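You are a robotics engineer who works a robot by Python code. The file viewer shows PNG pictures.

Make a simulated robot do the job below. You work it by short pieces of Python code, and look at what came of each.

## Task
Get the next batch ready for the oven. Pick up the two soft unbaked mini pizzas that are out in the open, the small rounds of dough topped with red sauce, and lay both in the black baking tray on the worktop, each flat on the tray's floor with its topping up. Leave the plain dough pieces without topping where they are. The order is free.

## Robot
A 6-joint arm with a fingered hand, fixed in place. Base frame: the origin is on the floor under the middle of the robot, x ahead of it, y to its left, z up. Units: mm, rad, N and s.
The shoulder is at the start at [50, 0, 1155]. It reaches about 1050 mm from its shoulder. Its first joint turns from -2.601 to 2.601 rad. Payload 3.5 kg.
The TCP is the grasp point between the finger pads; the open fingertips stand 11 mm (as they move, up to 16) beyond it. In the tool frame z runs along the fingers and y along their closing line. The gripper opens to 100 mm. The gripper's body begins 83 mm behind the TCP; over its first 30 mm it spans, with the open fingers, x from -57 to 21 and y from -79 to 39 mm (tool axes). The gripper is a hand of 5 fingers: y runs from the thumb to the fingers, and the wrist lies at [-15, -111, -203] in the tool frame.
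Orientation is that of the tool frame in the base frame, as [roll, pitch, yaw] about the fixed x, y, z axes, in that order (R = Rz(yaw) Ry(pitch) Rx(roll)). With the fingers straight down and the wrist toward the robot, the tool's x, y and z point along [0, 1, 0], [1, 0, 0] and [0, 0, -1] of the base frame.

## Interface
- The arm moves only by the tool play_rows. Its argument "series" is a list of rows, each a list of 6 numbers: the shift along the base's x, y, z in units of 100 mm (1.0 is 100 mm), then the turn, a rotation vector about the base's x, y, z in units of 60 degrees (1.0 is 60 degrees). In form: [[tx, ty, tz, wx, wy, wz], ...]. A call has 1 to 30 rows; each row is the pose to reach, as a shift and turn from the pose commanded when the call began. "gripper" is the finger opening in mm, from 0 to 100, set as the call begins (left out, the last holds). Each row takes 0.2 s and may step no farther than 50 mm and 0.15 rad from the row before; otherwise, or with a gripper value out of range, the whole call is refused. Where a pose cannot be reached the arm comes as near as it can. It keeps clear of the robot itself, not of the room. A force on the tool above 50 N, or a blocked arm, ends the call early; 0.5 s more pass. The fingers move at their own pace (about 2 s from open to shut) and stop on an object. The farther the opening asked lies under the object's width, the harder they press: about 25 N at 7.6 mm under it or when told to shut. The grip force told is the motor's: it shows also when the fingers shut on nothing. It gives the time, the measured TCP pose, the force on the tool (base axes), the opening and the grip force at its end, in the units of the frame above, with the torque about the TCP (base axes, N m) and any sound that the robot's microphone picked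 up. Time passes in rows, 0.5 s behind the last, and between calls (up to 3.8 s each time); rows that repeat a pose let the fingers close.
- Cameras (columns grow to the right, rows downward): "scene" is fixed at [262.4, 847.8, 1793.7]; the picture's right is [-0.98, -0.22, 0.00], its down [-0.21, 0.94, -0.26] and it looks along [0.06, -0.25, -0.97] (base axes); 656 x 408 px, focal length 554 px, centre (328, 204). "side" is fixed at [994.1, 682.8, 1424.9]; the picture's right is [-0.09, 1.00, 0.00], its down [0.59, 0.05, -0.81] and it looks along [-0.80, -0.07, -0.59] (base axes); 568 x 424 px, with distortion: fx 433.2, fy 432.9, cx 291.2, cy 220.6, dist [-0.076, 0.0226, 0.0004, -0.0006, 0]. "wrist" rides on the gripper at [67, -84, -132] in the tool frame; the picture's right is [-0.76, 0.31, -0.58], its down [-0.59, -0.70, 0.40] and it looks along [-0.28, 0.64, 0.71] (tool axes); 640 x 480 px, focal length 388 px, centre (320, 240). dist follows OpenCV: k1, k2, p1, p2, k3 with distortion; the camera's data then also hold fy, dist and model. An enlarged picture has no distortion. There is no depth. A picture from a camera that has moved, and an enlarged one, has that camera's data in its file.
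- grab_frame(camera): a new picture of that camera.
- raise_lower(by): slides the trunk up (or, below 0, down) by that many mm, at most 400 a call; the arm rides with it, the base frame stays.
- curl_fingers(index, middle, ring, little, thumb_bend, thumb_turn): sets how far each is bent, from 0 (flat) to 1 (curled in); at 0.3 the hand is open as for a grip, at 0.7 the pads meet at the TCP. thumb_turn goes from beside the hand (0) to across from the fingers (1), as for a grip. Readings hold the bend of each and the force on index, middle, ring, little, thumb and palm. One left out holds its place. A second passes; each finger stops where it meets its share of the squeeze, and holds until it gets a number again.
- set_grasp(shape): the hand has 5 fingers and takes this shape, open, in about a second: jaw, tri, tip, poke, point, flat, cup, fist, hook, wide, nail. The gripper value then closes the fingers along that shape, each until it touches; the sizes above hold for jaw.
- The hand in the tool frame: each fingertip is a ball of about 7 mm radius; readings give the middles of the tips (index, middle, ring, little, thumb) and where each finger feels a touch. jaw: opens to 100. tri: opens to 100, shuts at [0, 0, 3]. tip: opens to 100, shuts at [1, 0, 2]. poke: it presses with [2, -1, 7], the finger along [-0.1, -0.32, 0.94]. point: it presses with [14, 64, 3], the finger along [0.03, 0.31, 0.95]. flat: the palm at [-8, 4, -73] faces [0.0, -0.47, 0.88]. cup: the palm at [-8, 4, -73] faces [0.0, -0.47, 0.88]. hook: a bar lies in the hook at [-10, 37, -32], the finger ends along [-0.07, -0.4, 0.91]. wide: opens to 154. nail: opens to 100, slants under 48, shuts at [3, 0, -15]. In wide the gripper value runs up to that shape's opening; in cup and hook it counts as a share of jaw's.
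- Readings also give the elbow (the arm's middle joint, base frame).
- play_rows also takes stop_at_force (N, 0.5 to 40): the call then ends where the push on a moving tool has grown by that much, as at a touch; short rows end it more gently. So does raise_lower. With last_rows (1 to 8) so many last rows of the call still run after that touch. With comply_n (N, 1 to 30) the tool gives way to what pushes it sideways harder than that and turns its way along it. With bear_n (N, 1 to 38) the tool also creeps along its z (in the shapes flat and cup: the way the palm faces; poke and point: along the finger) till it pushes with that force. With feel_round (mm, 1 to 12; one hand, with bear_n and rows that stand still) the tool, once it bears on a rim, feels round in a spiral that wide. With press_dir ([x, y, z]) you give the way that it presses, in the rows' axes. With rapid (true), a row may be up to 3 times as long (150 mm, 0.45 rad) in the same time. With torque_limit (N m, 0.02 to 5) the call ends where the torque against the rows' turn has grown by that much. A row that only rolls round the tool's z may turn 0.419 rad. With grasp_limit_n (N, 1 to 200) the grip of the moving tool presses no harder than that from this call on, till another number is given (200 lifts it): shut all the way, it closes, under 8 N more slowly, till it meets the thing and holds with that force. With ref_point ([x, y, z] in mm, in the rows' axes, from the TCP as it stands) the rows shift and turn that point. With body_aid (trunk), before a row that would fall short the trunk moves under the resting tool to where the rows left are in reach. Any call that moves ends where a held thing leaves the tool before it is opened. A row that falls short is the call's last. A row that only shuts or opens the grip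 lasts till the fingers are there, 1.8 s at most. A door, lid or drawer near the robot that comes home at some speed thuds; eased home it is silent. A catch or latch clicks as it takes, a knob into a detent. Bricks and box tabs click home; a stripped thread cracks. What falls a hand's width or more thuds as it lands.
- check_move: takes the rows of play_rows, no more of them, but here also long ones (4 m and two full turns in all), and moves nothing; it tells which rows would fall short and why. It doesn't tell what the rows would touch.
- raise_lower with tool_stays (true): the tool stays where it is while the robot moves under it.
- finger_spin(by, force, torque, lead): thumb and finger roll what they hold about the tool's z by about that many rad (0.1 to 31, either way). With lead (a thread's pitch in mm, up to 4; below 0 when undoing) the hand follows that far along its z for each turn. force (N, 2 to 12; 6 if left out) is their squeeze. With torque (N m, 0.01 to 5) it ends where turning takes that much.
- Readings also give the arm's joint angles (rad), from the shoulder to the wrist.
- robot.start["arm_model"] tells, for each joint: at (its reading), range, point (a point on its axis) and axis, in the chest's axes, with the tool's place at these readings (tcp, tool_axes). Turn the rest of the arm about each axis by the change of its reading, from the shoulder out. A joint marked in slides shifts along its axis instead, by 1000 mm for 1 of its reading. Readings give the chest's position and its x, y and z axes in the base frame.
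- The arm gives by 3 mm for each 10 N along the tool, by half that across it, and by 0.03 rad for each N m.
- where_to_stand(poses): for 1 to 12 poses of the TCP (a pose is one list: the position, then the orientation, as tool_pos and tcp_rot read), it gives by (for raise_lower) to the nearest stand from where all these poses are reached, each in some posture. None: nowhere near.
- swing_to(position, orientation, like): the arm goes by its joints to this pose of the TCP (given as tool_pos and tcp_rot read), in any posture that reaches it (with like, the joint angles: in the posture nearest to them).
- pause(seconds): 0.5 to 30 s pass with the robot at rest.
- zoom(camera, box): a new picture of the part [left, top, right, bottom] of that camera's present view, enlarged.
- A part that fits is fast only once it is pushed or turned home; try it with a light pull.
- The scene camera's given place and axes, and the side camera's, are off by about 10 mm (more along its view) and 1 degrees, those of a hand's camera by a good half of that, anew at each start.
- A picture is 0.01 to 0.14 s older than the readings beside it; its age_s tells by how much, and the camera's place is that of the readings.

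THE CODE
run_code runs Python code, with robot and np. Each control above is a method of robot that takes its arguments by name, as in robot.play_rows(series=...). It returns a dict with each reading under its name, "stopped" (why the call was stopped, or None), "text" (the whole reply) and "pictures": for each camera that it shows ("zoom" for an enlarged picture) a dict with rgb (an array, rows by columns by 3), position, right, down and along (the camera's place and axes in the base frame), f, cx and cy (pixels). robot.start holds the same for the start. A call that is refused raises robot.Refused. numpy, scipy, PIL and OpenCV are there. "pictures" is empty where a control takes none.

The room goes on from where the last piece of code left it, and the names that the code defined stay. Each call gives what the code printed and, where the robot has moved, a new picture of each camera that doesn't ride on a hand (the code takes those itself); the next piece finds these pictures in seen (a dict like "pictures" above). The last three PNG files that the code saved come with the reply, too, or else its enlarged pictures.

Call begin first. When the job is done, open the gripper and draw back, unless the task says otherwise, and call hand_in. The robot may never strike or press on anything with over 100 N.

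Request:
begin()

```text
The code runs in /workdir/runs/start0.
time: 0.0
tool_pos: [160.4, 512.1, 1042.0]
tcp_rot: [3.141, 0.002, 1.571]
wrist_force: [0.2, 0.7, 0.4]
ft_torque: [0.03, -0.02, -0.02]
opening: 99.9
gripper_force: 0.0
shape: jaw
bend: [0.3, 0.3, 0.3, 0.3, 0.3, 0.98]
finger forces: [0.0, 0.1, 0.0, 0.0, 0.0, 0.0]
fingertips: [[5.8, 56.0, 0.3], [-10.9, 56.6, 4.5], [-28.3, 56.8, -0.3], [-43.2, 53.0, -21.2], [0.4, -58.5, 3.4]]
joint angles: [-1.571, 1.754, 0.0, 0.024, -0.654, -1.717, 1.459]
elbow: [50.0, 397.5, 1226.8]
trunk travel left (down, up): [-650.0, 60.0]
chest position: [-1.5, 1.8, 1154.8]
chest axes: [[1.0, 0.0, 0.0005], [0.0, 1.0, -0.0019], [-0.0005, 0.0019, 1.0]]
at 0 s; pictures: scene, side
```

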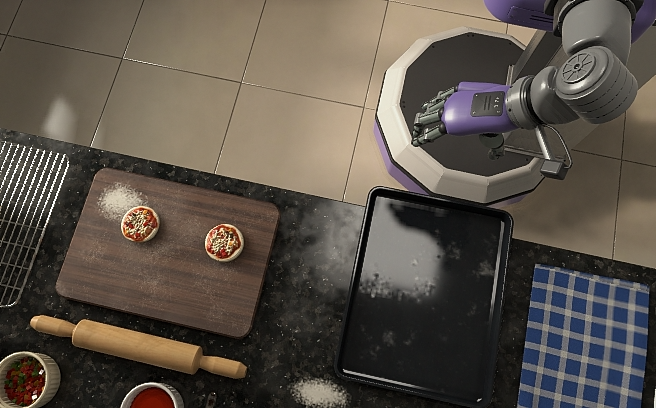

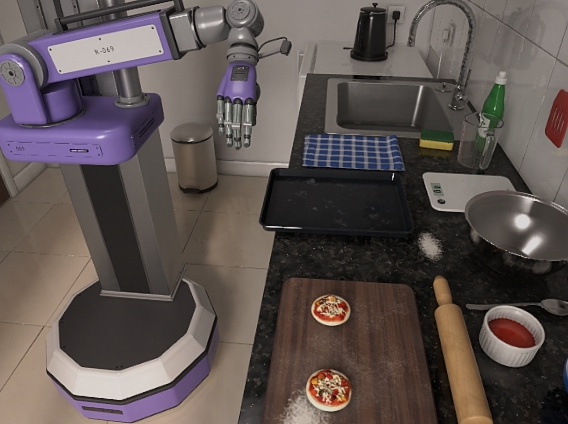

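```python
import numpy as np, json
from PIL import Image
s=robot.start
for k,v in s.items():
    if k not in('pictures','text'): print(k,v)
for c,p in s['pictures'].items():
    print(c,{k:v for k,v in p.items() if k!='rgb'})
a=robot.zoom(camera='scene',box=[60,150,290,330])
b=robot.zoom(camera='side',box=[260,270,420,424])
w=robot.grab_frame(camera='wrist')
Image.fromarray(a['pictures']['zoom']['rgb']).save('a.png')
Image.fromarray(b['pictures']['zoom']['rgb']).save('b.png')
Image.fromarray(w['pictures']['wrist']['rgb']).save('w.png')
print(a['text'],b['text'],w['text'])
```

```text
stopped None
time 0.0
tool_pos [160.4, 512.1, 1042.0]
tcp_rot [3.141, 0.002, 1.571]
wrist_force [0.2, 0.7, 0.4]
ft_torque [0.03, -0.02, -0.02]
opening 99.9
gripper_force 0.0
shape jaw
bend [0.3, 0.3, 0.3, 0.3, 0.3, 0.98]
finger forces [0.0, 0.1, 0.0, 0.0, 0.0, 0.0]
fingertips [[5.8, 56.0, 0.3], [-10.9, 56.6, 4.5], [-28.3, 56.8, -0.3], [-43.2, 53.0, -21.2], [0.4, -58.5, 3.4]]
joint angles [-1.571, 1.754, 0.0, 0.024, -0.654, -1.717, 1.459]
elbow [50.0, 397.5, 1226.8]
trunk travel left (down, up) [-650.0, 60.0]
chest position [-1.5, 1.8, 1154.8]
chest axes [[1.0, 0.0, 0.0005], [0.0, 1.0, -0.0019], [-0.0005, 0.0019, 1.0]]
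arm_model {'at': [-1.57062, 1.75493, 0.0, 0.02409, -0.6538, -1.71671, 1.45979], 'range': [[-2.56563, 2.56563], [0.66323, 2.40855], [0.0, 0.0], [0.0, 0.33161], [-2.86234, 2.86234], [-2.00713, 2.00713], [-3.00197, 3.00197]], 'point': [[50.5, -1.9, -129.7], [50.6, -2.2, 0.3], [50.7, 351.6, 66.8], [50.7, 395.0, 75.0], [50.7, 395.0, 75.0], [50.8, 493.3, 93.5], [89.8, 493.4, 41.5]], 'axis': [[-0.0005, 0.0019, -1.0], [1.0, -0.0002, -0.0005], [0.0, 0.0, 0.0], [0.0003, 0.9828, 0.1849], [0.0003, 0.9828, 0.1849], [0.7941, -0.1126, 0.5973], [0.6013, 0.0022, -0.799]], 'slides': [False, False, False, True, False, False, False], 'tcp': [161.8, 508.8, -109.5], 'tool_axes': [[0.0001, 1.0, 0.0029], [1.0, -0.0001, -0.0007], [-0.0007, 0.0029, -1.0]]}
scene {'position': array([ 262.4,  847.8, 1793.7]), 'right': array([-0.9765, -0.2157,  0.    ]), 'down': array([-0.2084,  0.9436, -0.2571]), 'along': array([ 0.0555, -0.251 , -0.9664]), 'f': 553.7, 'cx': 328.0, 'cy': 204.0, 'age_s': 0.043}
wrist {'position': array([  76.1,  581. , 1175.5]), 'right': array([ 0.3066, -0.7562,  0.5781]), 'down': array([-0.7036, -0.589 , -0.3974]), 'along': array([ 0.6411, -0.285 , -0.7127]), 'f': 387.6, 'cx': 320.0, 'cy': 240.0, 'age_s': 0.028}
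side {'position': array([ 994.1,  682.8, 1424.9]), 'right': array([-0.0924,  0.9957,  0.    ]), 'down': array([ 0.5891,  0.0547, -0.8062]), 'along': array([-0.8027, -0.0745, -0.5917]), 'f': 433.2, 'cx': 291.2, 'cy': 220.6, 'fy': 432.9, 'dist': array([-0.076 ,  0.0226,  0.0004, -0.0006,  0.    ]), 'model': 'radial', 'age_s': 0.031}
2.27 times; it has an f, cx and cy of its own 2.66 times; it has an f, cx and cy of its own taken
at 0 s; pictures: a.png, b.png, w.png
```

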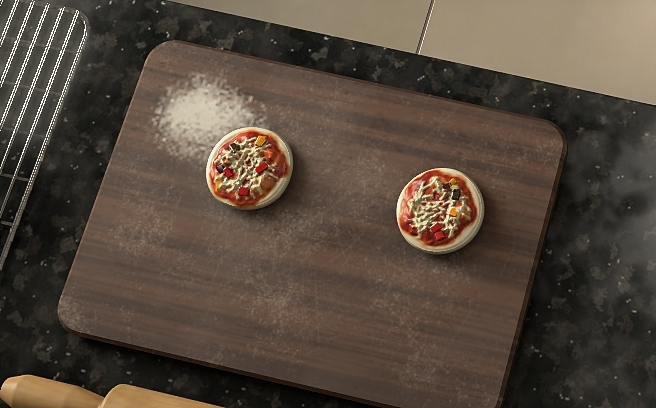

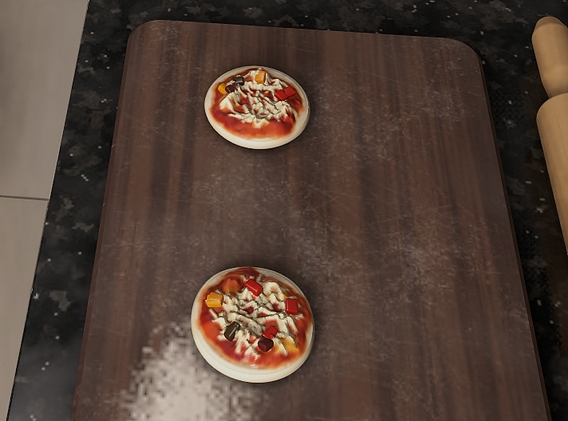

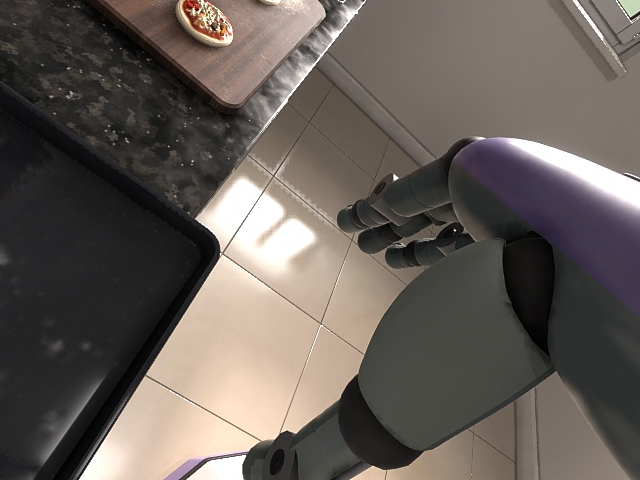

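```python
import cv2
from scipy.spatial.transform import Rotation as Rot
def ray(p,u,v):
    if 'dist' in p and p['dist'] is not None:
        K=np.array([[p['f'],0,p['cx']],[0,p.get('fy',p['f']),p['cy']],[0,0,1]])
        x,y=cv2.undistortPoints(np.array([[[u,v]]],float),K,np.array(p['dist'],float))[0,0]
    else:
        x,y=(u-p['cx'])/p['f'],(v-p['cy'])/p['f']
    d=x*np.array(p['right'])+y*np.array(p['down'])+np.array(p['along'])
    return np.array(p['position'],float),d/np.linalg.norm(d)
def tri(*rs):
    A=np.zeros((3,3));b=np.zeros(3)
    for o,d in rs:
        M=np.eye(3)-np.outer(d,d);A+=M;b+=M@o
    X=np.linalg.solve(A,b)
    return X,[round(float(np.linalg.norm(np.cross(X-o,d))),1) for o,d in rs]
def onz(p,u,v,z):
    o,d=ray(p,u,v);return o+d*(z-o[2])/d[2]
def proj(p,X):
    d=np.array(X,float)-p['position'];x,y,z=d@p['right'],d@p['down'],d@p['along']
    x/=z;y/=z
    if 'dist' in p:
        k1,k2=p['dist'][:2];r=x*x+y*y;s=1+k1*r+k2*r*r;x*=s;y*=s
    return np.array([p['cx']+p['f']*x,p['cy']+p['f']*y])
np.set_printoptions(precision=2,suppress=True)
SC=s['pictures']['scene'];SD=s['pictures']['side'];W0=w['pictures']['wrist']
za=a['pictures']['zoom'];zb=b['pictures']['zoom']
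print('A',tri(ray(za,440,208),ray(zb,257,104)), tri(ray(za,440,208),ray(zb,257,104),ray(W0,205,18)))
print('B',tri(ray(za,248,167),ray(zb,252,321)))
print('board corner',tri(ray(za,560,128),ray(zb,136,25)))
for n,(p1,p2) in dict(t1=((373,189),(273,170)),).items(): pass
print('tray near-rob, +x',tri(ray(SC,373,189),ray(SD,262,227)),tri(ray(SC,373,189),ray(SD,262,227),ray(W0,218,245)))
print('tray near-rob, -x',tri(ray(SC,512,216),ray(SD,273,169)))
print('tray far +x',tri(ray(SC,337,374),ray(SD,411,234)))
print('tray far -x',tri(ray(SC,488,407),ray(SD,399,172)))
c=robot.zoom(camera='scene',box=[320,170,540,408]);d=robot.zoom(camera='side',box=[245,150,430,260])
Image.fromarray(c['pictures']['zoom']['rgb']).save('a.png')
Image.fromarray(d['pictures']['zoom']['rgb']).save('b.png')
```

```text
A (array([475.54, 706.26, 856.  ]), [2.1, 2.1]) (array([485.03, 705.56, 879.1 ]), [15.2, 8.4, 12.7])
B (array([629.24, 706.55, 851.48]), [2.1, 2.1])
board corner (array([402.67, 621.43, 848.38]), [4.4, 4.4])
tray near-rob, +x (array([244.18, 553.2 , 848.69]), [4.7, 4.7]) (array([257.75, 554.53, 867.61]), [15.8, 6.2, 12.9])
tray near-rob, -x (array([ -2.85, 548.4 , 854.25]), [7.0, 7.0])
tray far +x (array([239.68, 876.41, 850.04]), [3.2, 3.2])
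tray far -x (array([ -3.53, 873.89, 864.89]), [2.5, 2.5])
at 0 s; pictures: a.png, b.png
```

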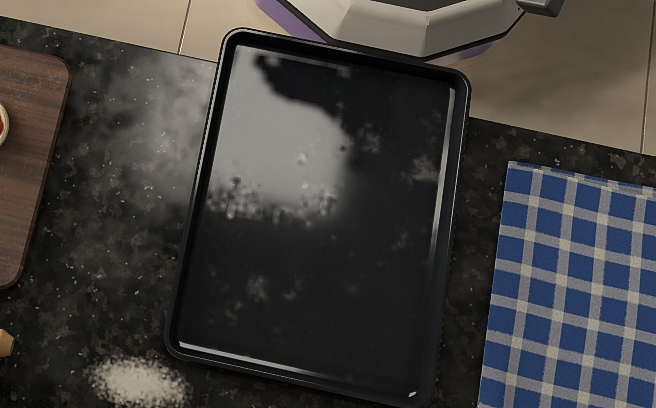

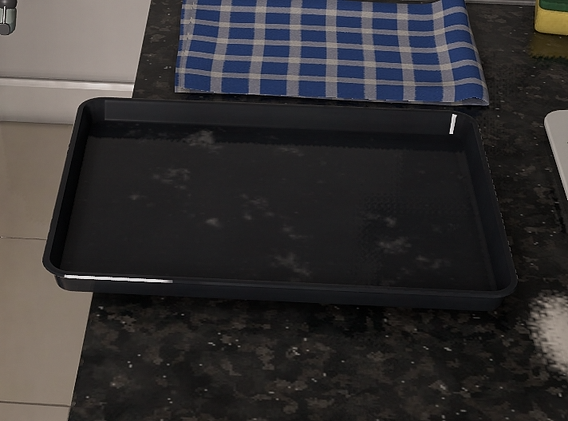

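```python
ST={'r':s}
def upd(r):
    ST['r']=r;return r
def cur():
    r=ST['r'];return np.array(r['tool_pos'],float),Rot.from_euler('xyz',r['tcp_rot'])
def Rdown(az):  # tool y at azimuth az (deg), fingers down
    return Rot.from_euler('xyz',[np.pi,0,np.pi/2+np.radians(az)])
def mkrows(P,R=None,step=35,astep=0.1,hold=1):
    p0,R0=cur()
    dp=np.array(P,float)-p0
    rv=np.zeros(3) if R is None else (R*R0.inv()).as_rotvec()
    n=int(max(1,np.ceil(np.linalg.norm(dp)/step),np.ceil(np.linalg.norm(rv)/astep)))
    rows=[list(np.r_[dp*(i/n)/100,rv*(i/n)/(np.pi/3)]) for i in range(1,n+1)]
    rows+= [rows[-1]]*hold
    return [[float(x) for x in r] for r in rows]
def show(r):
    print({k:r.get(k) for k in('time','stopped','tool_pos','tcp_rot','wrist_force','opening','gripper_force','finger forces')})
def go(P,R=None,step=35,astep=0.1,hold=1,**kw):
    rows=mkrows(P,R,step,astep,hold)
    assert len(rows)<=30,len(rows)
    r=upd(robot.play_rows(series=rows,**kw));show(r);return r
def wpic(name=None):
    p=robot.grab_frame(camera='wrist')['pictures']['wrist']
    if name: Image.fromarray(p['rgb']).save(name)
    return p
for P in ([476,706,865],[629,706,865],[640,715,865],[120,670,850],[120,780,850]):
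    for az in (0,30,50,70):
        print(P,az,robot.where_to_stand(poses=[P+list(map(float,Rdown(az).as_euler('xyz')))])['text'])
print(robot.check_move(series=mkrows([440,660,1020],Rdown(50)))['text'])
```

```text
[476, 706, 865] 0 by: 0.0
[476, 706, 865] 30 by: 0.0
[476, 706, 865] 50 by: 0.0
[476, 706, 865] 70 by: 0.0
[629, 706, 865] 0 by: None
[629, 706, 865] 30 by: None
[629, 706, 865] 50 by: None
[629, 706, 865] 70 by: None
[640, 715, 865] 0 by: None
[640, 715, 865] 30 by: None
[640, 715, 865] 50 by: None
[640, 715, 865] 70 by: None
[120, 670, 850] 0 by: -100.0
[120, 670, 850] 30 by: 0.0
[120, 670, 850] 50 by: 0.0
[120, 670, 850] 70 by: 0.0
[120, 780, 850] 0 by: 0.0
[120, 780, 850] 30 by: -100.0
[120, 780, 850] 50 by: -100.0
[120, 780, 850] 70 by: -100.0
every row is in reach
fingertips at the last pose, as now bent (base frame): [[472.0, 706.0, 1022.0], [486.0, 696.0, 1018.0], [499.0, 685.0, 1022.0], [508.0, 673.0, 1043.0], [404.0, 615.0, 1019.0]]
at 0 s; pictures: scene, side
```

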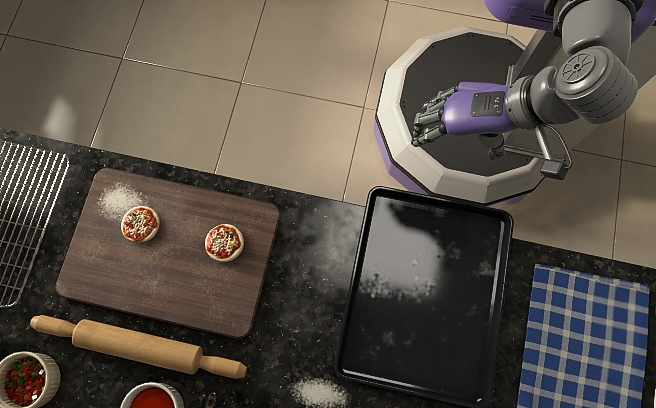

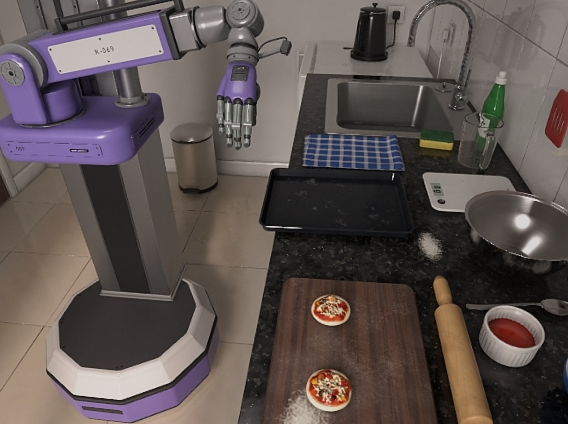

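```python
go([440,660,1020],Rdown(50),hold=2)
W1=wpic('a.png')
go([540,660,1000],Rdown(45),hold=2)
W2=wpic('b.png')
go([470,705,960],Rdown(20),hold=2)
W3=wpic('w.png')
```

```text
{'time': 3.2, 'stopped': None, 'tool_pos': [439.5, 660.2, 1023.2], 'tcp_rot': [3.138, -0.002, 2.443], 'wrist_force': [0.0, 0.1, 0.5], 'opening': 99.9, 'gripper_force': 0.1, 'finger forces': [0.0, 0.1, 0.0, 0.1, 0.0, 0.1]}
{'time': 4.3, 'stopped': None, 'tool_pos': [537.5, 657.6, 1002.1], 'tcp_rot': [-3.135, -0.004, 2.358], 'wrist_force': [-0.8, 0.3, 0.5], 'opening': 99.9, 'gripper_force': 0.0, 'finger forces': [0.0, 0.0, 0.1, 0.1, 0.0, 0.0]}
{'time': 6.2, 'stopped': None, 'tool_pos': [474.1, 706.9, 958.3], 'tcp_rot': [3.141, 0.005, 1.92], 'wrist_force': [-0.8, -0.5, 0.4], 'opening': 99.9, 'gripper_force': 0.0, 'finger forces': [0.0, 0.0, 0.1, 0.0, 0.0, 0.1]}
at 6 s; pictures: scene, side, a.png, b.png, w.png
```

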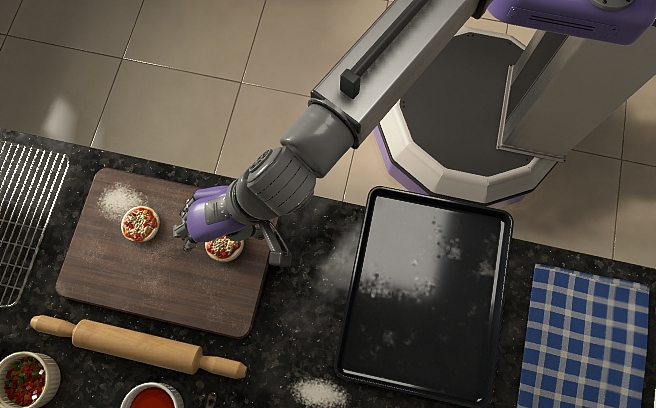

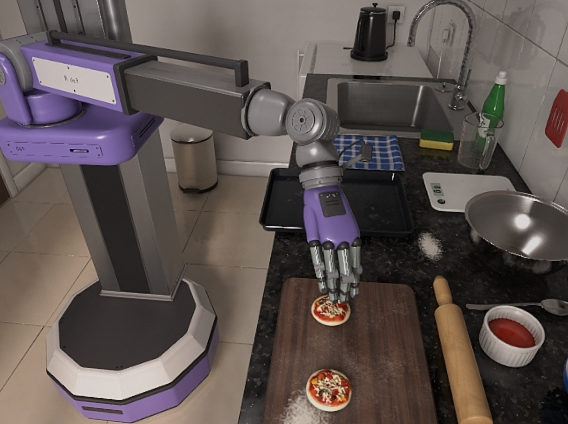

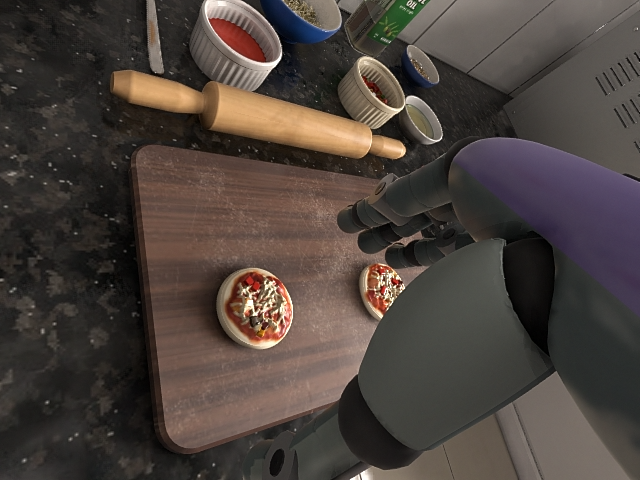

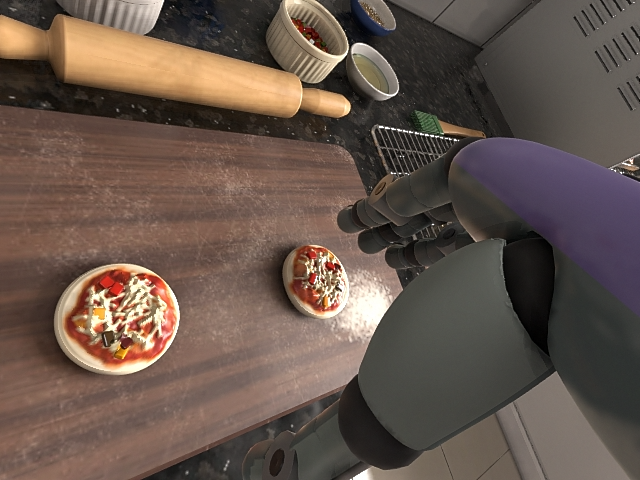

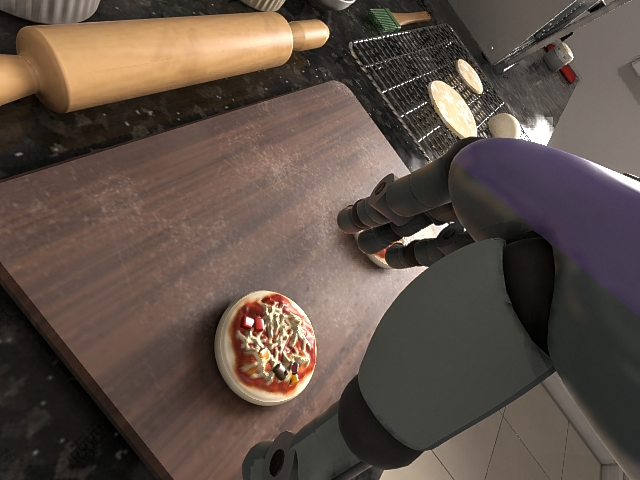

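```python
r=upd(robot.pause(seconds=1));show(r)
W3b=wpic()
def crop(p,box,k=5):
    return Image.fromarray(p['rgb']).crop(box).resize(((box[2]-box[0])*k,(box[3]-box[1])*k),Image.BICUBIC)
im=Image.new('RGB',(1400,1400))
im.paste(crop(W1,(190,240,330,380)),(0,0));im.paste(crop(W2,(50,250,190,390)),(700,0));im.paste(crop(W3b,(195,280,335,420)),(0,700));im.paste(crop(W2,(245,210,385,350)),(700,700))
im.save('a.png')
z=robot.zoom(camera='wrist',box=[180,275,370,418])['pictures']['zoom'];Image.fromarray(z['rgb']).save('b.png')
for p in (W1,W2,W3,W3b):print(p['position'],p['along'],p['age_s'])
```

```text
{'time': 7.2, 'stopped': None, 'tool_pos': [474.2, 706.8, 958.2], 'tcp_rot': [3.141, 0.005, 1.92], 'wrist_force': [0.1, 0.4, -0.2], 'opening': 99.9, 'gripper_force': 0.0, 'finger forces': [0.0, 0.1, 0.1, 0.0, 0.1, 0.1]}
[ 333.2  638.1 1156.7] [ 0.63  0.31 -0.71] 0.026
[ 431.5  645.6 1134.7] [ 0.65  0.25 -0.72] 0.024
[ 371.9  741.6 1090. ] [ 0.7  -0.05 -0.71] 0.033
[ 372.   741.5 1089.9] [ 0.7  -0.05 -0.71] 0.037
at 7 s; pictures: scene, side, a.png, b.png
```

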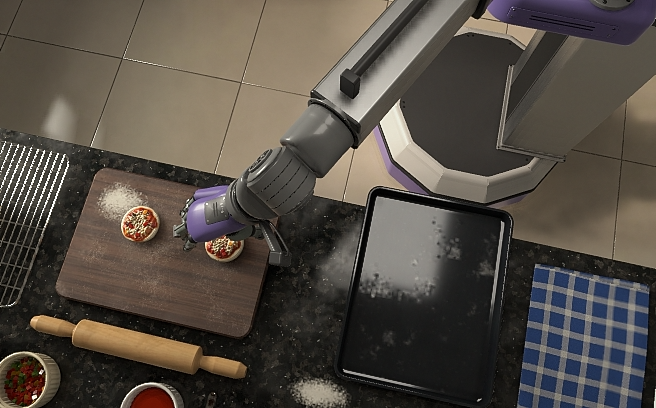

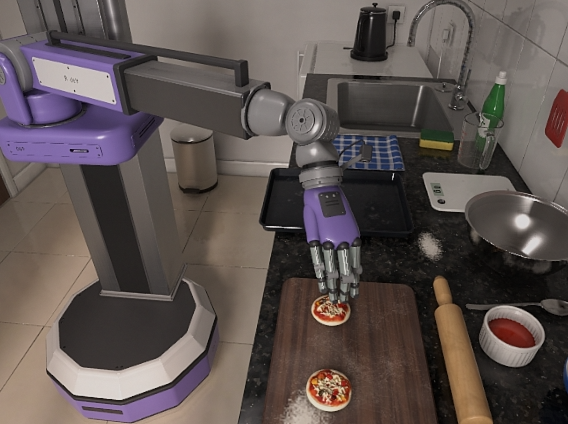

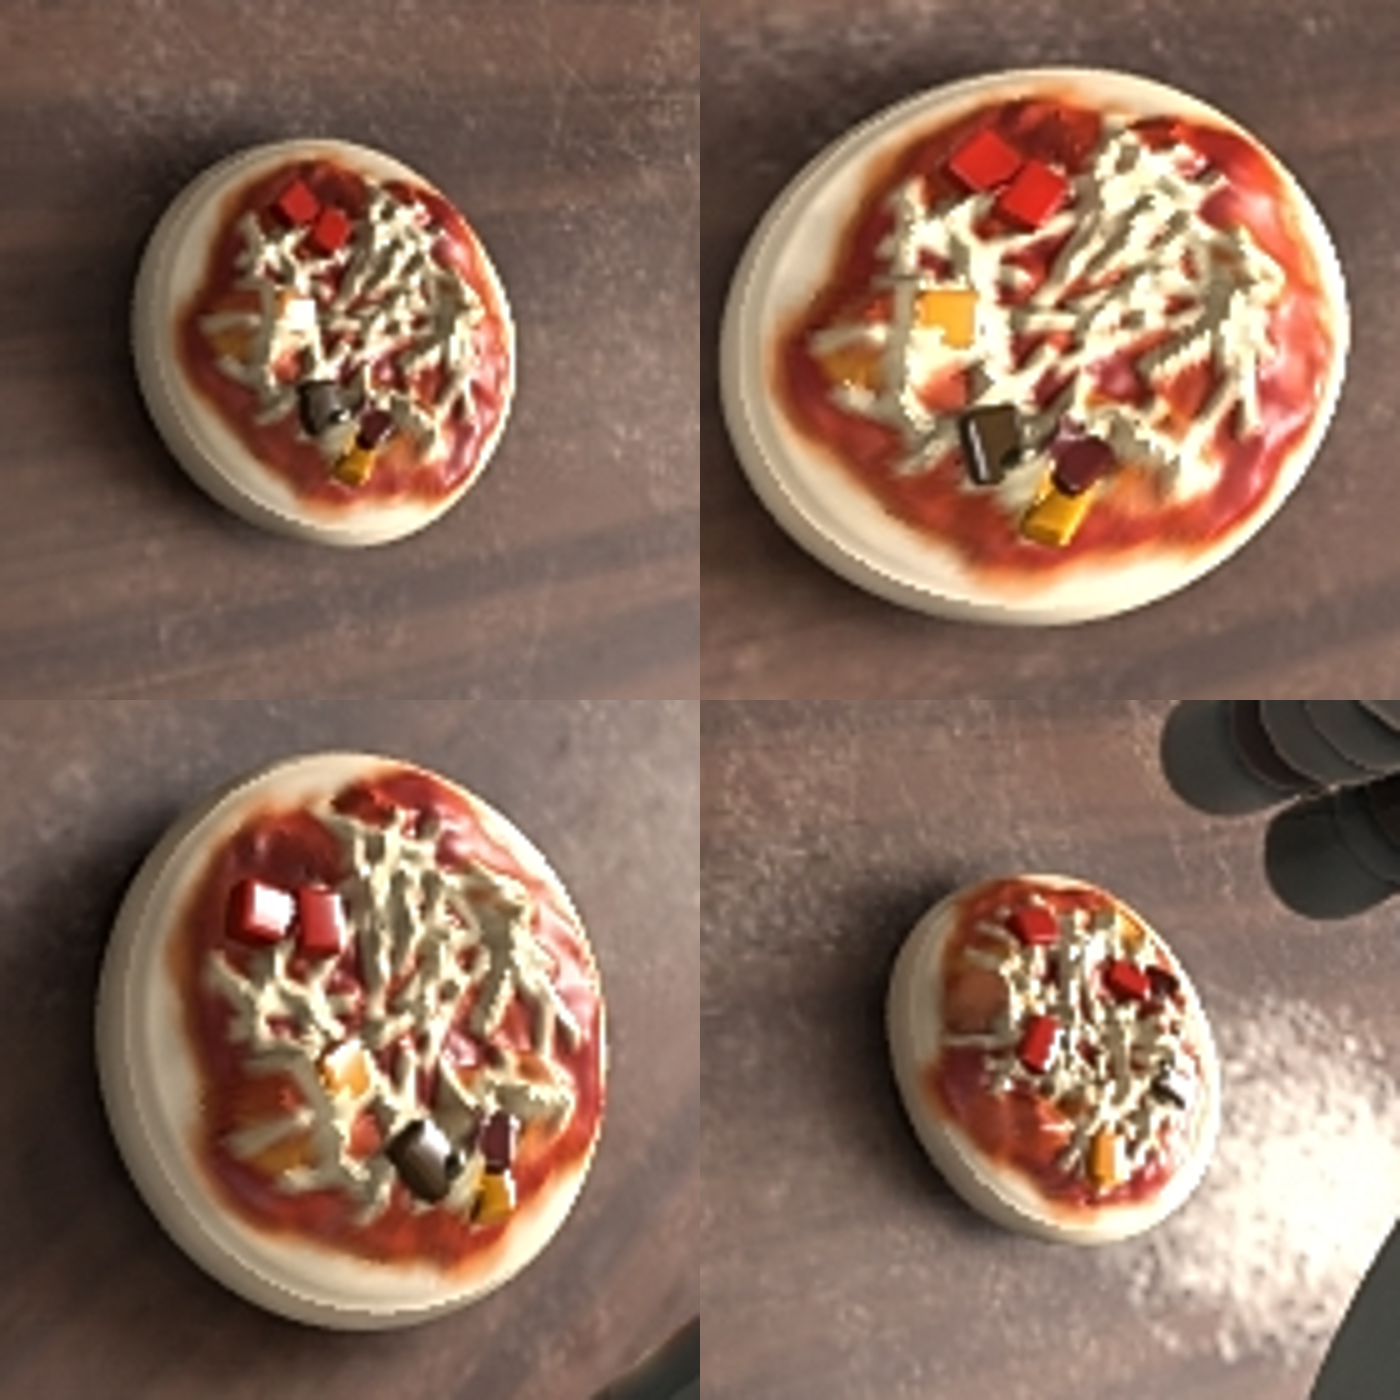

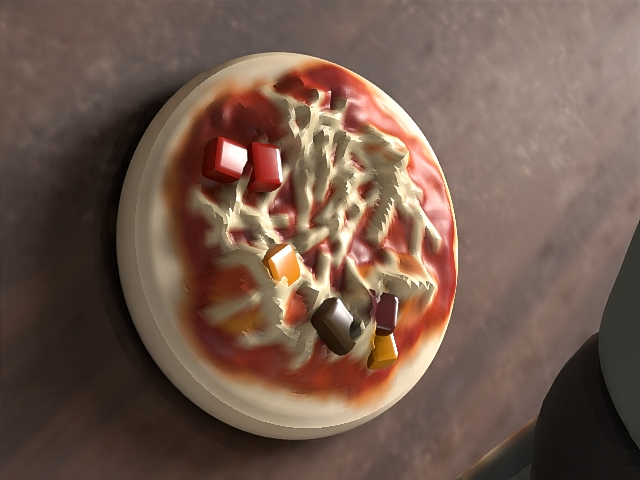

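```python
def c1(u,v):return ray(W1,190+u/5-.5,240+v/5-.5)
def c2(u,v):return ray(W2,50+(u-700)/5-.5,250+v/5-.5)
def c3(u,v):return ray(W3b,195+u/5-.5,280+(v-700)/5-.5)
def c4(u,v):return ray(W2,245+(u-700)/5-.5,210+(v-700)/5-.5)
print('red1',tri(c1(298,200),c2(985,160),c3(268,908)))
print('red2',tri(c1(331,228),c2(1032,195),c3(320,918)))
print('olive',tri(c1(325,403),c2(993,440),c3(425,1155)))
print('yellow',tri(c1(357,464),c2(1057,515),c3(497,1197)))
print('pin end',tri(ray(W1,404,150),ray(W2,348,106),ray(W3b,327,33)))
print('board far corner',tri(ray(W2,346,149),ray(W3b,340,82)))
print('board near corner',tri(ray(W1,176,447),ray(W0,236,104)))
print('red1 w0',tri(c1(325,403),c2(993,440),c3(425,1155),ray(W0,214,25)))
# fingertips projected in the wrist camera
p0,R0=cur()
for t in ST['r']['fingertips']:
    X=p0+R0.apply(t);print(t,proj(W3b,X),proj(SC,X),proj(SD,X))
z1=robot.zoom(camera='side',box=[290,250,390,330])['pictures']['zoom']
im=Image.fromarray(W3b['rgb']).resize((1280,960),Image.BICUBIC)
from PIL import ImageDraw
d=ImageDraw.Draw(im)
for t in ST['r']['fingertips']:
    X=p0+R0.apply(t);u,v=proj(W3b,X)*2+.5;rr=7*W3b['f']/((X-W3b['position'])@W3b['along'])*2
    d.ellipse([u-rr,v-rr,u+rr,v+rr],outline='lime')
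im.save('a.png')
```

```text
red1 (array([480.98, 719.06, 895.73]), [0.8, 0.4, 0.5])
red2 (array([485.26, 714.12, 895.97]), [1.2, 0.6, 0.7])
olive (array([476.88, 686.95, 897.34]), [1.6, 0.8, 0.9])
yellow (array([481.56, 677.4 , 895.64]), [1.1, 0.5, 0.7])
pin end (array([756.46, 888.34, 894.51]), [1.2, 0.6, 1.0])
board far corner (array([744.26, 840.78, 878.78]), [0.1, 0.1])
board near corner (array([414.39, 617.42, 887.47]), [1.2, 1.2])
red1 w0 (array([476.2 , 686.67, 899.73]), [1.2, 0.6, 1.9, 1.1])
[5.8, 56.0, 0.3] [345.15 221.68] [177.68 236.75] [352.21 288.89]
[-10.9, 56.6, 4.5] [363.45 242.88] [177.32 226.85] [341.68 293.17]
[-28.3, 56.8, -0.3] [392.5  257.86] [175.67 215.34] [330.93 293.12]
[-43.2, 53.0, -21.2] [440.67 265.05] [173.92 202.39] [321.25 283.03]
[0.4, -58.5, 3.4] [261.97 461.65] [251.77 224.25] [324.84 244.33]
at 7 s; pictures: a.png
```

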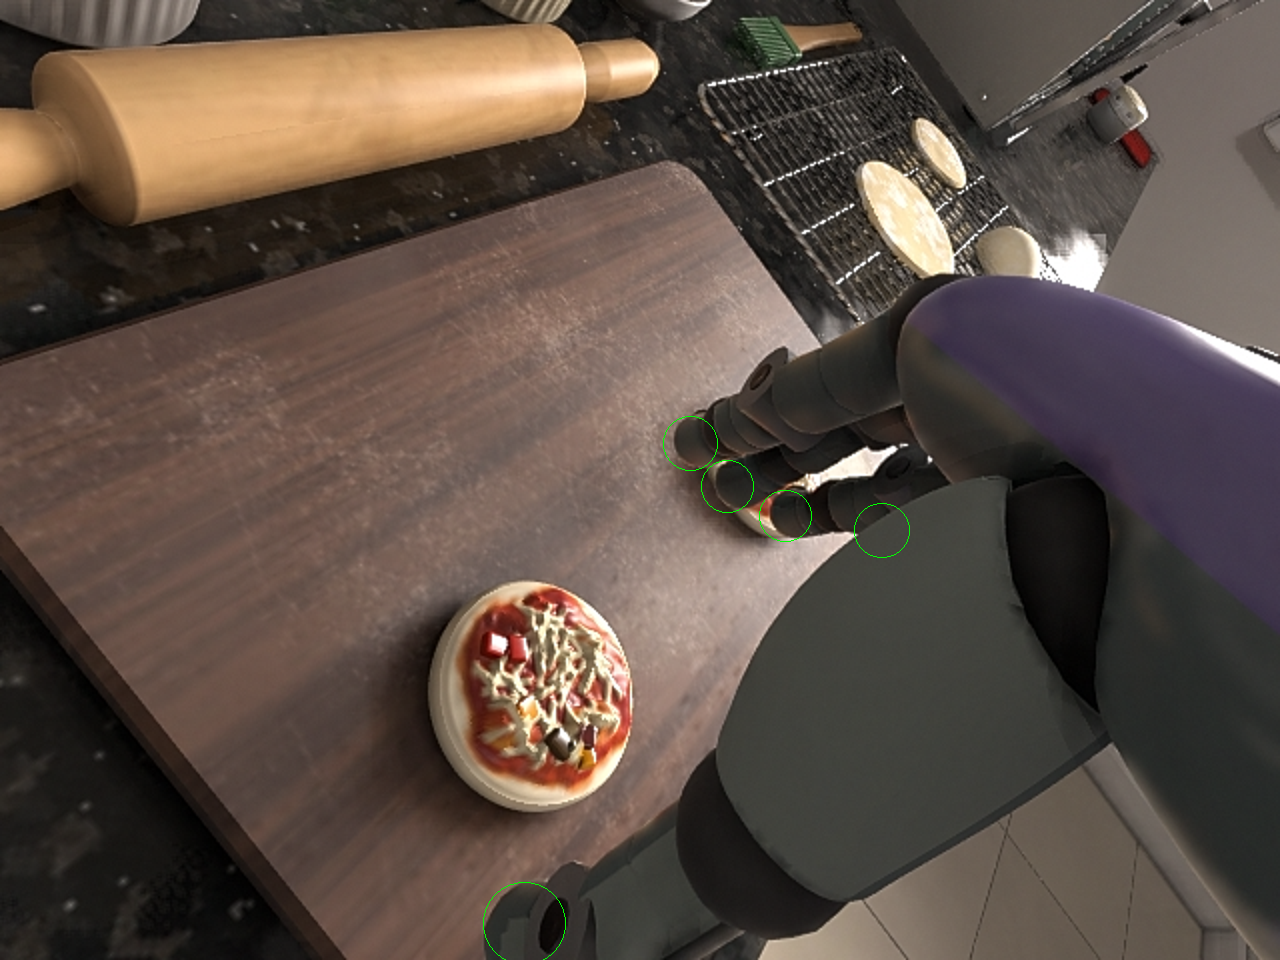

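```python
from scipy.optimize import least_squares
def outline(p,seed,box):
    img=p['rgb'];hsv=cv2.cvtColor(img,cv2.COLOR_RGB2HSV)
    x0,y0,x1,y1=box
    mask=np.zeros(img.shape[:2],np.uint8)
    sub=np.ascontiguousarray(img[max(0,y0-15):y1+15,max(0,x0-15):x1+15]);ox,oy=max(0,x0-15),max(0,y0-15)
    k=4;sub=cv2.resize(sub,None,fx=k,fy=k,interpolation=cv2.INTER_CUBIC)
    m=np.full(sub.shape[:2],cv2.GC_BGD,np.uint8)
    c=(((x0+x1)/2-ox)*k,((y0+y1)/2-oy)*k);ax=np.array([x1-x0,y1-y0])*k
    cv2.ellipse(m,(c,tuple(ax*1.15),0),int(cv2.GC_PR_BGD),-1)
    cv2.ellipse(m,(c,tuple(ax*1.0),0),int(cv2.GC_PR_FGD),-1)
    cv2.ellipse(m,(c,tuple(ax*0.82),0),int(cv2.GC_FGD),-1)
    cv2.grabCut(sub,m,None,np.zeros((1,65)),np.zeros((1,65)),4,cv2.GC_INIT_WITH_MASK)
    mm=((m==1)|(m==3)).astype(np.uint8)
    cs,_=cv2.findContours(mm,cv2.RETR_EXTERNAL,cv2.CHAIN_APPROX_NONE);cc=max(cs,key=cv2.contourArea)
    vis=sub.copy();cv2.drawContours(vis,[cc],-1,(0,255,0),1)
    pts=(cc[:,0,:]+.5)/k-.5+[ox,oy]
    return pts[::6],vis
def fitcirc(p,pts,z):
    P=np.array([onz(p,u,v,z)[:2] for u,v in pts])
    f=least_squares(lambda q:np.linalg.norm(P-q[:2],axis=1)-q[2],np.r_[P.mean(0),30],loss='soft_l1',f_scale=.5)
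    return f.x,np.std(f.fun)
O={}
vs=[]
for n,p,box in(('A1',W1,(216,267,294,349)),('A2',W2,(54,263,180,375)),('A3',W3b,(214,290,317,406)),('B2',W2,(282,245,349,319))):
    pts,vis=outline(p,None,box);O[n]=(p,pts);vs.append(cv2.resize(vis,(400,400)))
    for z in(880,885,890):print(n,z,*fitcirc(p,pts,z))
Image.fromarray(np.hstack(vs)).save('a.png')
```

```text
A1 880 [493.15 700.88  34.05] 0.9573364721078299
A1 885 [490.26 699.74  33.43] 0.9397838651813311
A1 890 [487.37 698.61  32.82] 0.9222300238272326
A2 880 [488.66 701.11  33.97] 0.23201673496561617
A2 885 [487.53 700.02  33.31] 0.22745879702021873
A2 890 [486.41 698.93  32.64] 0.22290099711655414
A3 880 [490.88 698.45  34.53] 0.5797022113720343
A3 885 [488.05 699.47  33.71] 0.565764903746682
A3 890 [485.22 700.5   32.88] 0.5518281769981056
B2 880 [642.73 699.83  34.48] 0.805439352221099
B2 885 [638.58 698.76  33.8 ] 0.7896314687628193
B2 890 [634.44 697.7   33.12] 0.7738232509907126
at 7 s; pictures: a.png
```

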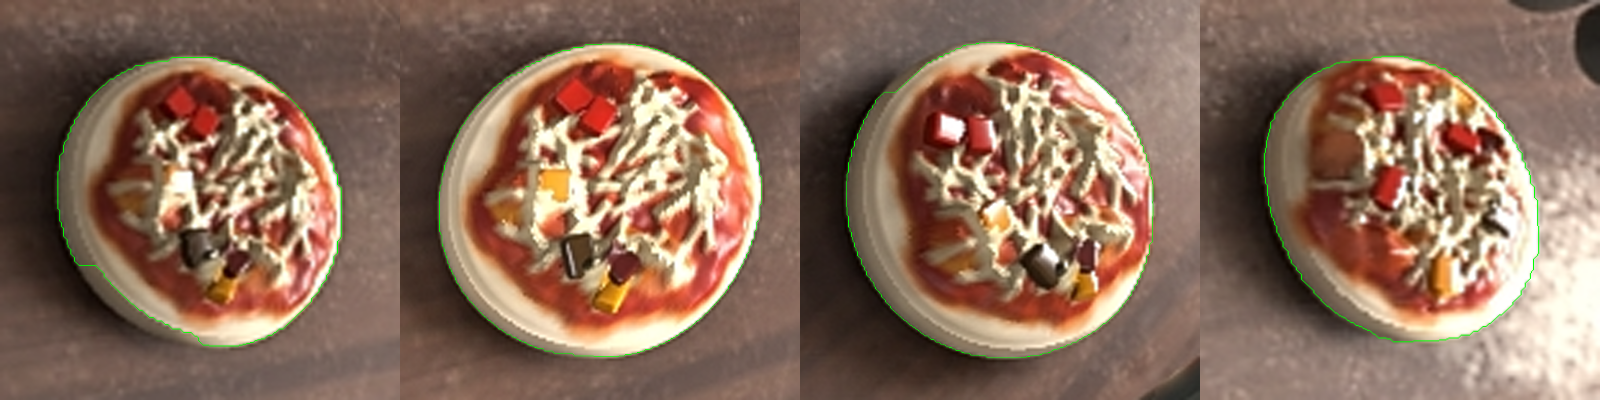

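```python
Z=[[0]*6]
for sh in('jaw','tri'):
    r=upd(robot.set_grasp(shape=sh));print(sh,r['opening'],r['fingertips'],r['bend'])
    for g in(85,75,65,55):
        r=upd(robot.play_rows(series=Z*2,gripper=g));print(g,r['opening'],r['fingertips'],r['bend'])
print(r['chest position'],r['joint angles'],r['trunk travel left (down, up)'])
def lean(az,deg): # fingertips outward
    ax=np.array([np.sin(np.radians(az)),-np.cos(np.radians(az)),0])
    return Rot.from_rotvec(ax*np.radians(deg))*Rdown(az)
print(lean(50,5).apply([0,0,1]))
for az in(42,50):
  for L in(0,2,4,6,8):
    print(az,L,robot.where_to_stand(poses=[[638,698.5,893]+list(map(float,lean(az,L).as_euler('xyz')))])['text'])
print(robot.check_move(series=mkrows([638,698.5,893],Rdown(43)))['text'])
```

```text
jaw 99.9 [[5.8, 56.0, 0.3], [-10.9, 56.6, 4.5], [-28.3, 56.8, -0.3], [-43.2, 53.0, -21.2], [0.4, -58.5, 3.4]] [0.3, 0.3, 0.3, 0.3, 0.3, 0.98]
85 85.0 [[6.2, 49.3, 2.3], [-10.8, 49.3, 3.9], [-27.4, 49.6, 1.5], [-43.8, 48.8, -18.2], [-0.2, -49.8, 2.4]] [0.36, 0.36, 0.36, 0.36, 0.36, 0.98]
75 72.1 [[6.7, 43.6, 3.3], [-10.8, 44.0, 3.8], [-27.2, 45.8, 1.2], [-42.6, 45.2, -16.2], [0.3, -45.1, 2.9]] [0.41, 0.4, 0.39, 0.4, 0.39, 0.99]
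65 65.4 [[5.8, 39.7, 4.2], [-10.8, 39.0, 4.6], [-27.5, 39.5, 0.6], [-42.6, 41.1, -14.9], [-0.5, -39.9, 3.0]] [0.43, 0.44, 0.44, 0.45, 0.44, 0.99]
55 56.3 [[5.6, 33.7, 4.7], [-11.0, 34.0, 4.0], [-27.4, 36.4, 1.0], [-43.0, 36.6, -12.9], [-0.3, -34.6, 1.7]] [0.48, 0.48, 0.48, 0.48, 0.48, 1.0]
tri 99.8 [[8.0, 54.8, -0.2], [-8.7, 55.6, 4.2], [-23.8, -13.2, -32.4], [-35.4, -14.2, -40.4], [-0.2, -58.1, 3.2]] [0.31, 0.31, 0.89, 0.91, 0.3, 0.98]
85 84.9 [[10.0, 48.6, 2.2], [-7.6, 50.2, 4.0], [-23.3, -16.6, -41.2], [-32.8, -16.2, -48.7], [0.0, -50.2, 2.9]] [0.36, 0.36, 0.94, 0.96, 0.36, 0.98]
75 73.8 [[9.0, 43.5, 3.2], [-8.8, 45.3, 4.1], [-22.3, -16.8, -41.4], [-32.8, -16.2, -48.7], [-0.2, -44.7, 3.7]] [0.4, 0.4, 0.93, 0.96, 0.41, 0.99]
65 66.2 [[9.0, 39.0, 4.1], [-9.2, 39.5, 4.4], [-22.3, -16.8, -41.4], [-33.2, -15.2, -49.6], [0.0, -40.2, 3.1]] [0.44, 0.44, 0.94, 0.96, 0.44, 0.99]
55 56.4 [[9.0, 34.9, 3.9], [-9.0, 34.3, 4.3], [-22.3, -16.8, -41.4], [-33.3, -16.2, -47.9], [0.4, -35.1, 2.9]] [0.48, 0.48, 0.94, 0.96, 0.48, 1.0]
[0.6, 1.7, 1154.9] [-1.108, 1.581, 0.0, 0.25, -0.48, -1.127, 0.867] [-650.0, 60.0]
[ 0.06  0.07 -1.  ]
42 0 by: None
42 2 by: None
42 4 by: None
42 6 by: None
42 8 by: -100.0
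50 0 by: None
50 2 by: None
50 4 by: None
50 6 by: None
50 8 by: -100.0
every row is in reach
fingertips at the last pose, as now bent (base frame): [[657.0, 729.0, 887.0], [669.0, 715.0, 887.0], [641.0, 670.0, 932.0], [648.0, 663.0, 939.0], [612.0, 675.0, 888.0]]
at 18 s; pictures: scene, side
```

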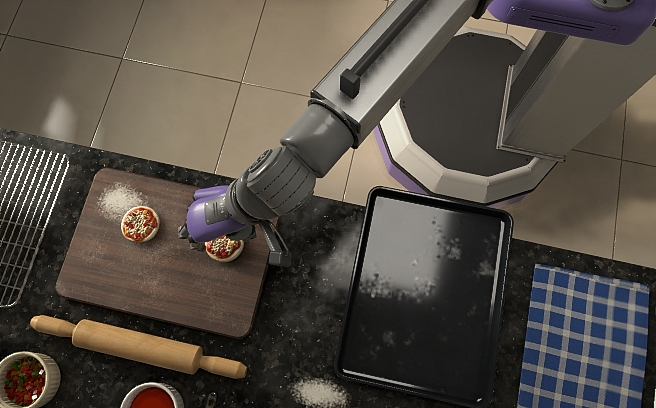

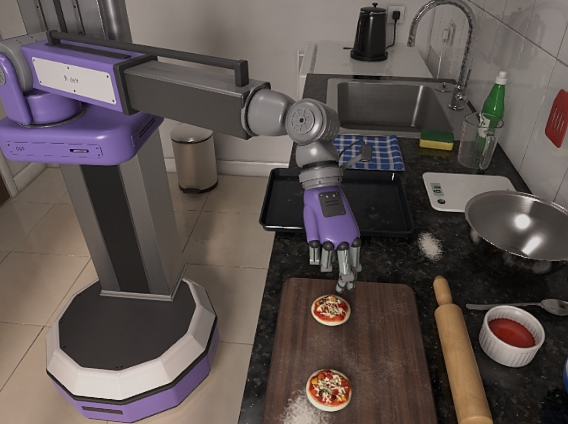

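```python
go([545,765,925],Rdown(50),hold=3,gripper=82)
W4=wpic('a.png')
r=go([545,765,900],None,step=10,hold=2)
p0,_=cur()
rows=[[0,0,-0.02*i,0,0,0] for i in range(1,16)]
r=upd(robot.play_rows(series=rows,stop_at_force=2.0));print(r['text'])
p0,R0=cur();print([p0+R0.apply(t) for t in r['fingertips']])
W5=wpic('b.png')
```

```text
{'time': 20.1, 'stopped': None, 'tool_pos': [546.3, 766.6, 922.6], 'tcp_rot': [3.139, 0.001, 2.444], 'wrist_force': [0.4, 0.1, 0.2], 'opening': 81.8, 'gripper_force': 0.0, 'finger forces': [0.0, 0.0, 0.1, 0.0, 0.0, 0.0]}
{'time': 21.2, 'stopped': None, 'tool_pos': [544.9, 765.0, 900.8], 'tcp_rot': [3.139, -0.001, 2.441], 'wrist_force': [-0.4, -0.7, 0.6], 'opening': 81.8, 'gripper_force': 0.1, 'finger forces': [0.0, 0.1, 0.1, 0.0, 0.0, 0.0]}
time: 23.3
tool_pos: [542.7, 761.9, 890.6]
tcp_rot: [3.14, 0.001, 2.442]
wrist_force: [-0.3, -0.1, 1.4]
ft_torque: [-0.02, 0.08, 0.04]
opening: 81.8
gripper_force: 0.0
shape: tri
bend: [0.37, 0.37, 0.94, 0.96, 0.37, 0.99]
finger forces: [0.0, 0.0, 0.1, 0.0, 0.0, 0.1]
fingertips: [[9.2, 46.8, 2.5], [-8.3, 48.2, 3.8], [-22.3, -16.8, -41.4], [-33.3, -16.2, -47.9], [-0.3, -49.0, 2.5]]
joint angles: [-0.995, 1.496, 0.0, 0.316, -0.096, -0.853, 0.162]
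elbow: [424.1, 582.6, 1103.8]
joints allow a turn about the tool's z of: [0.524, -0.524]
trunk travel left (down, up): [-650.0, 60.0]
chest position: [0.8, 1.7, 1154.9]
chest axes: [[1.0, 0.0, -0.0004], [0.0, 1.0, -0.0023], [0.0004, 0.0023, 1.0]]
stopped in row 8: the force on the tool changed by as much as was asked; the commanded pose now lies on the row's line, as far along as the tool got
[array([565.8 , 803.63, 888.17]), array([580.09, 793.44, 886.89]), array([548.87, 734.66, 932.  ]), array([557.66, 728.04, 938.51]), array([511.38, 724.22, 888.02])]
at 23 s; pictures: scene, side, a.png, b.png
```

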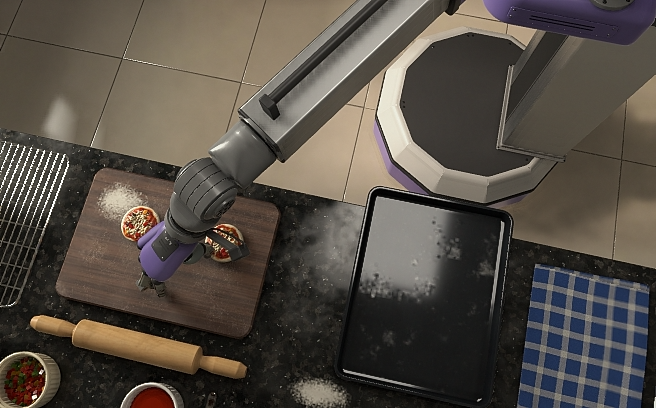

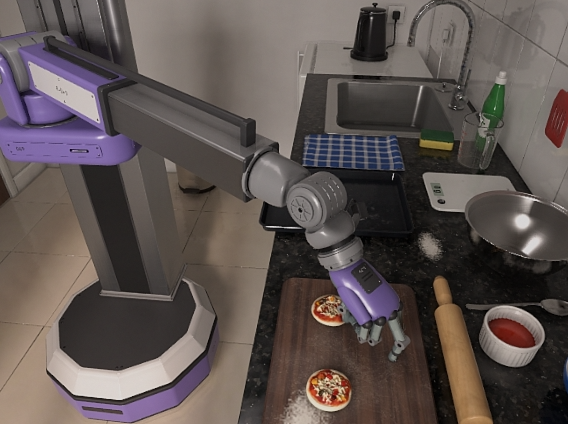

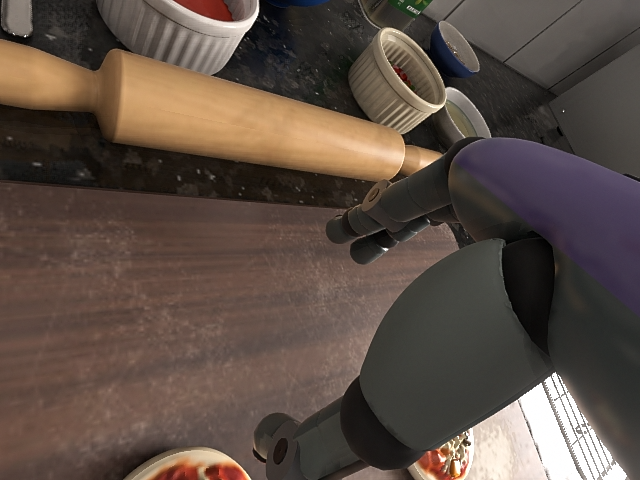

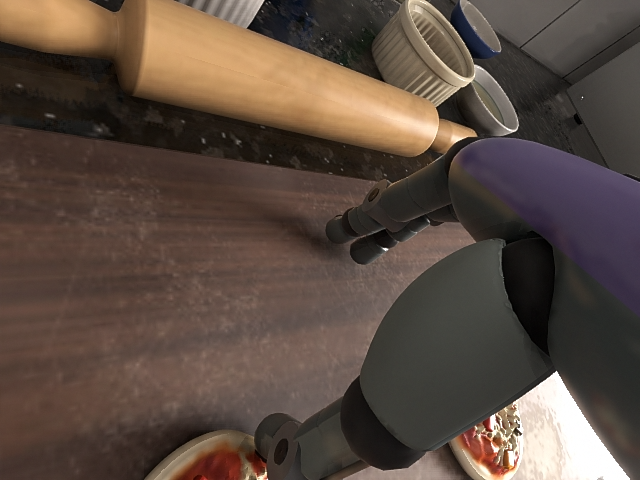

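```python
p0,_=cur()
go(p0+[0,0,45],None,step=12,hold=2)
go([480,700,945],Rdown(45),hold=3)
W6=wpic('a.png')
print(proj(W6,[487.5,699.7,886]))
z=robot.zoom(camera='wrist',box=[170,270,410,450])['pictures']['zoom'];Image.fromarray(z['rgb']).save('b.png')
```

```text
{'time': 24.6, 'stopped': None, 'tool_pos': [544.7, 763.4, 934.0], 'tcp_rot': [3.139, 0.001, 2.442], 'wrist_force': [-0.2, 0.1, -0.3], 'opening': 82.0, 'gripper_force': 0.1, 'finger forces': [0.1, 0.0, 0.1, 0.0, 0.1, 0.1]}
{'time': 25.9, 'stopped': None, 'tool_pos': [477.6, 702.4, 945.0], 'tcp_rot': [3.138, -0.002, 2.355], 'wrist_force': [0.1, -0.1, 0.1], 'opening': 82.0, 'gripper_force': 0.1, 'finger forces': [0.1, 0.0, 0.0, 0.0, 0.1, 0.1]}
[274.58 343.48]
at 26 s; pictures: scene, side, a.png, b.png
```

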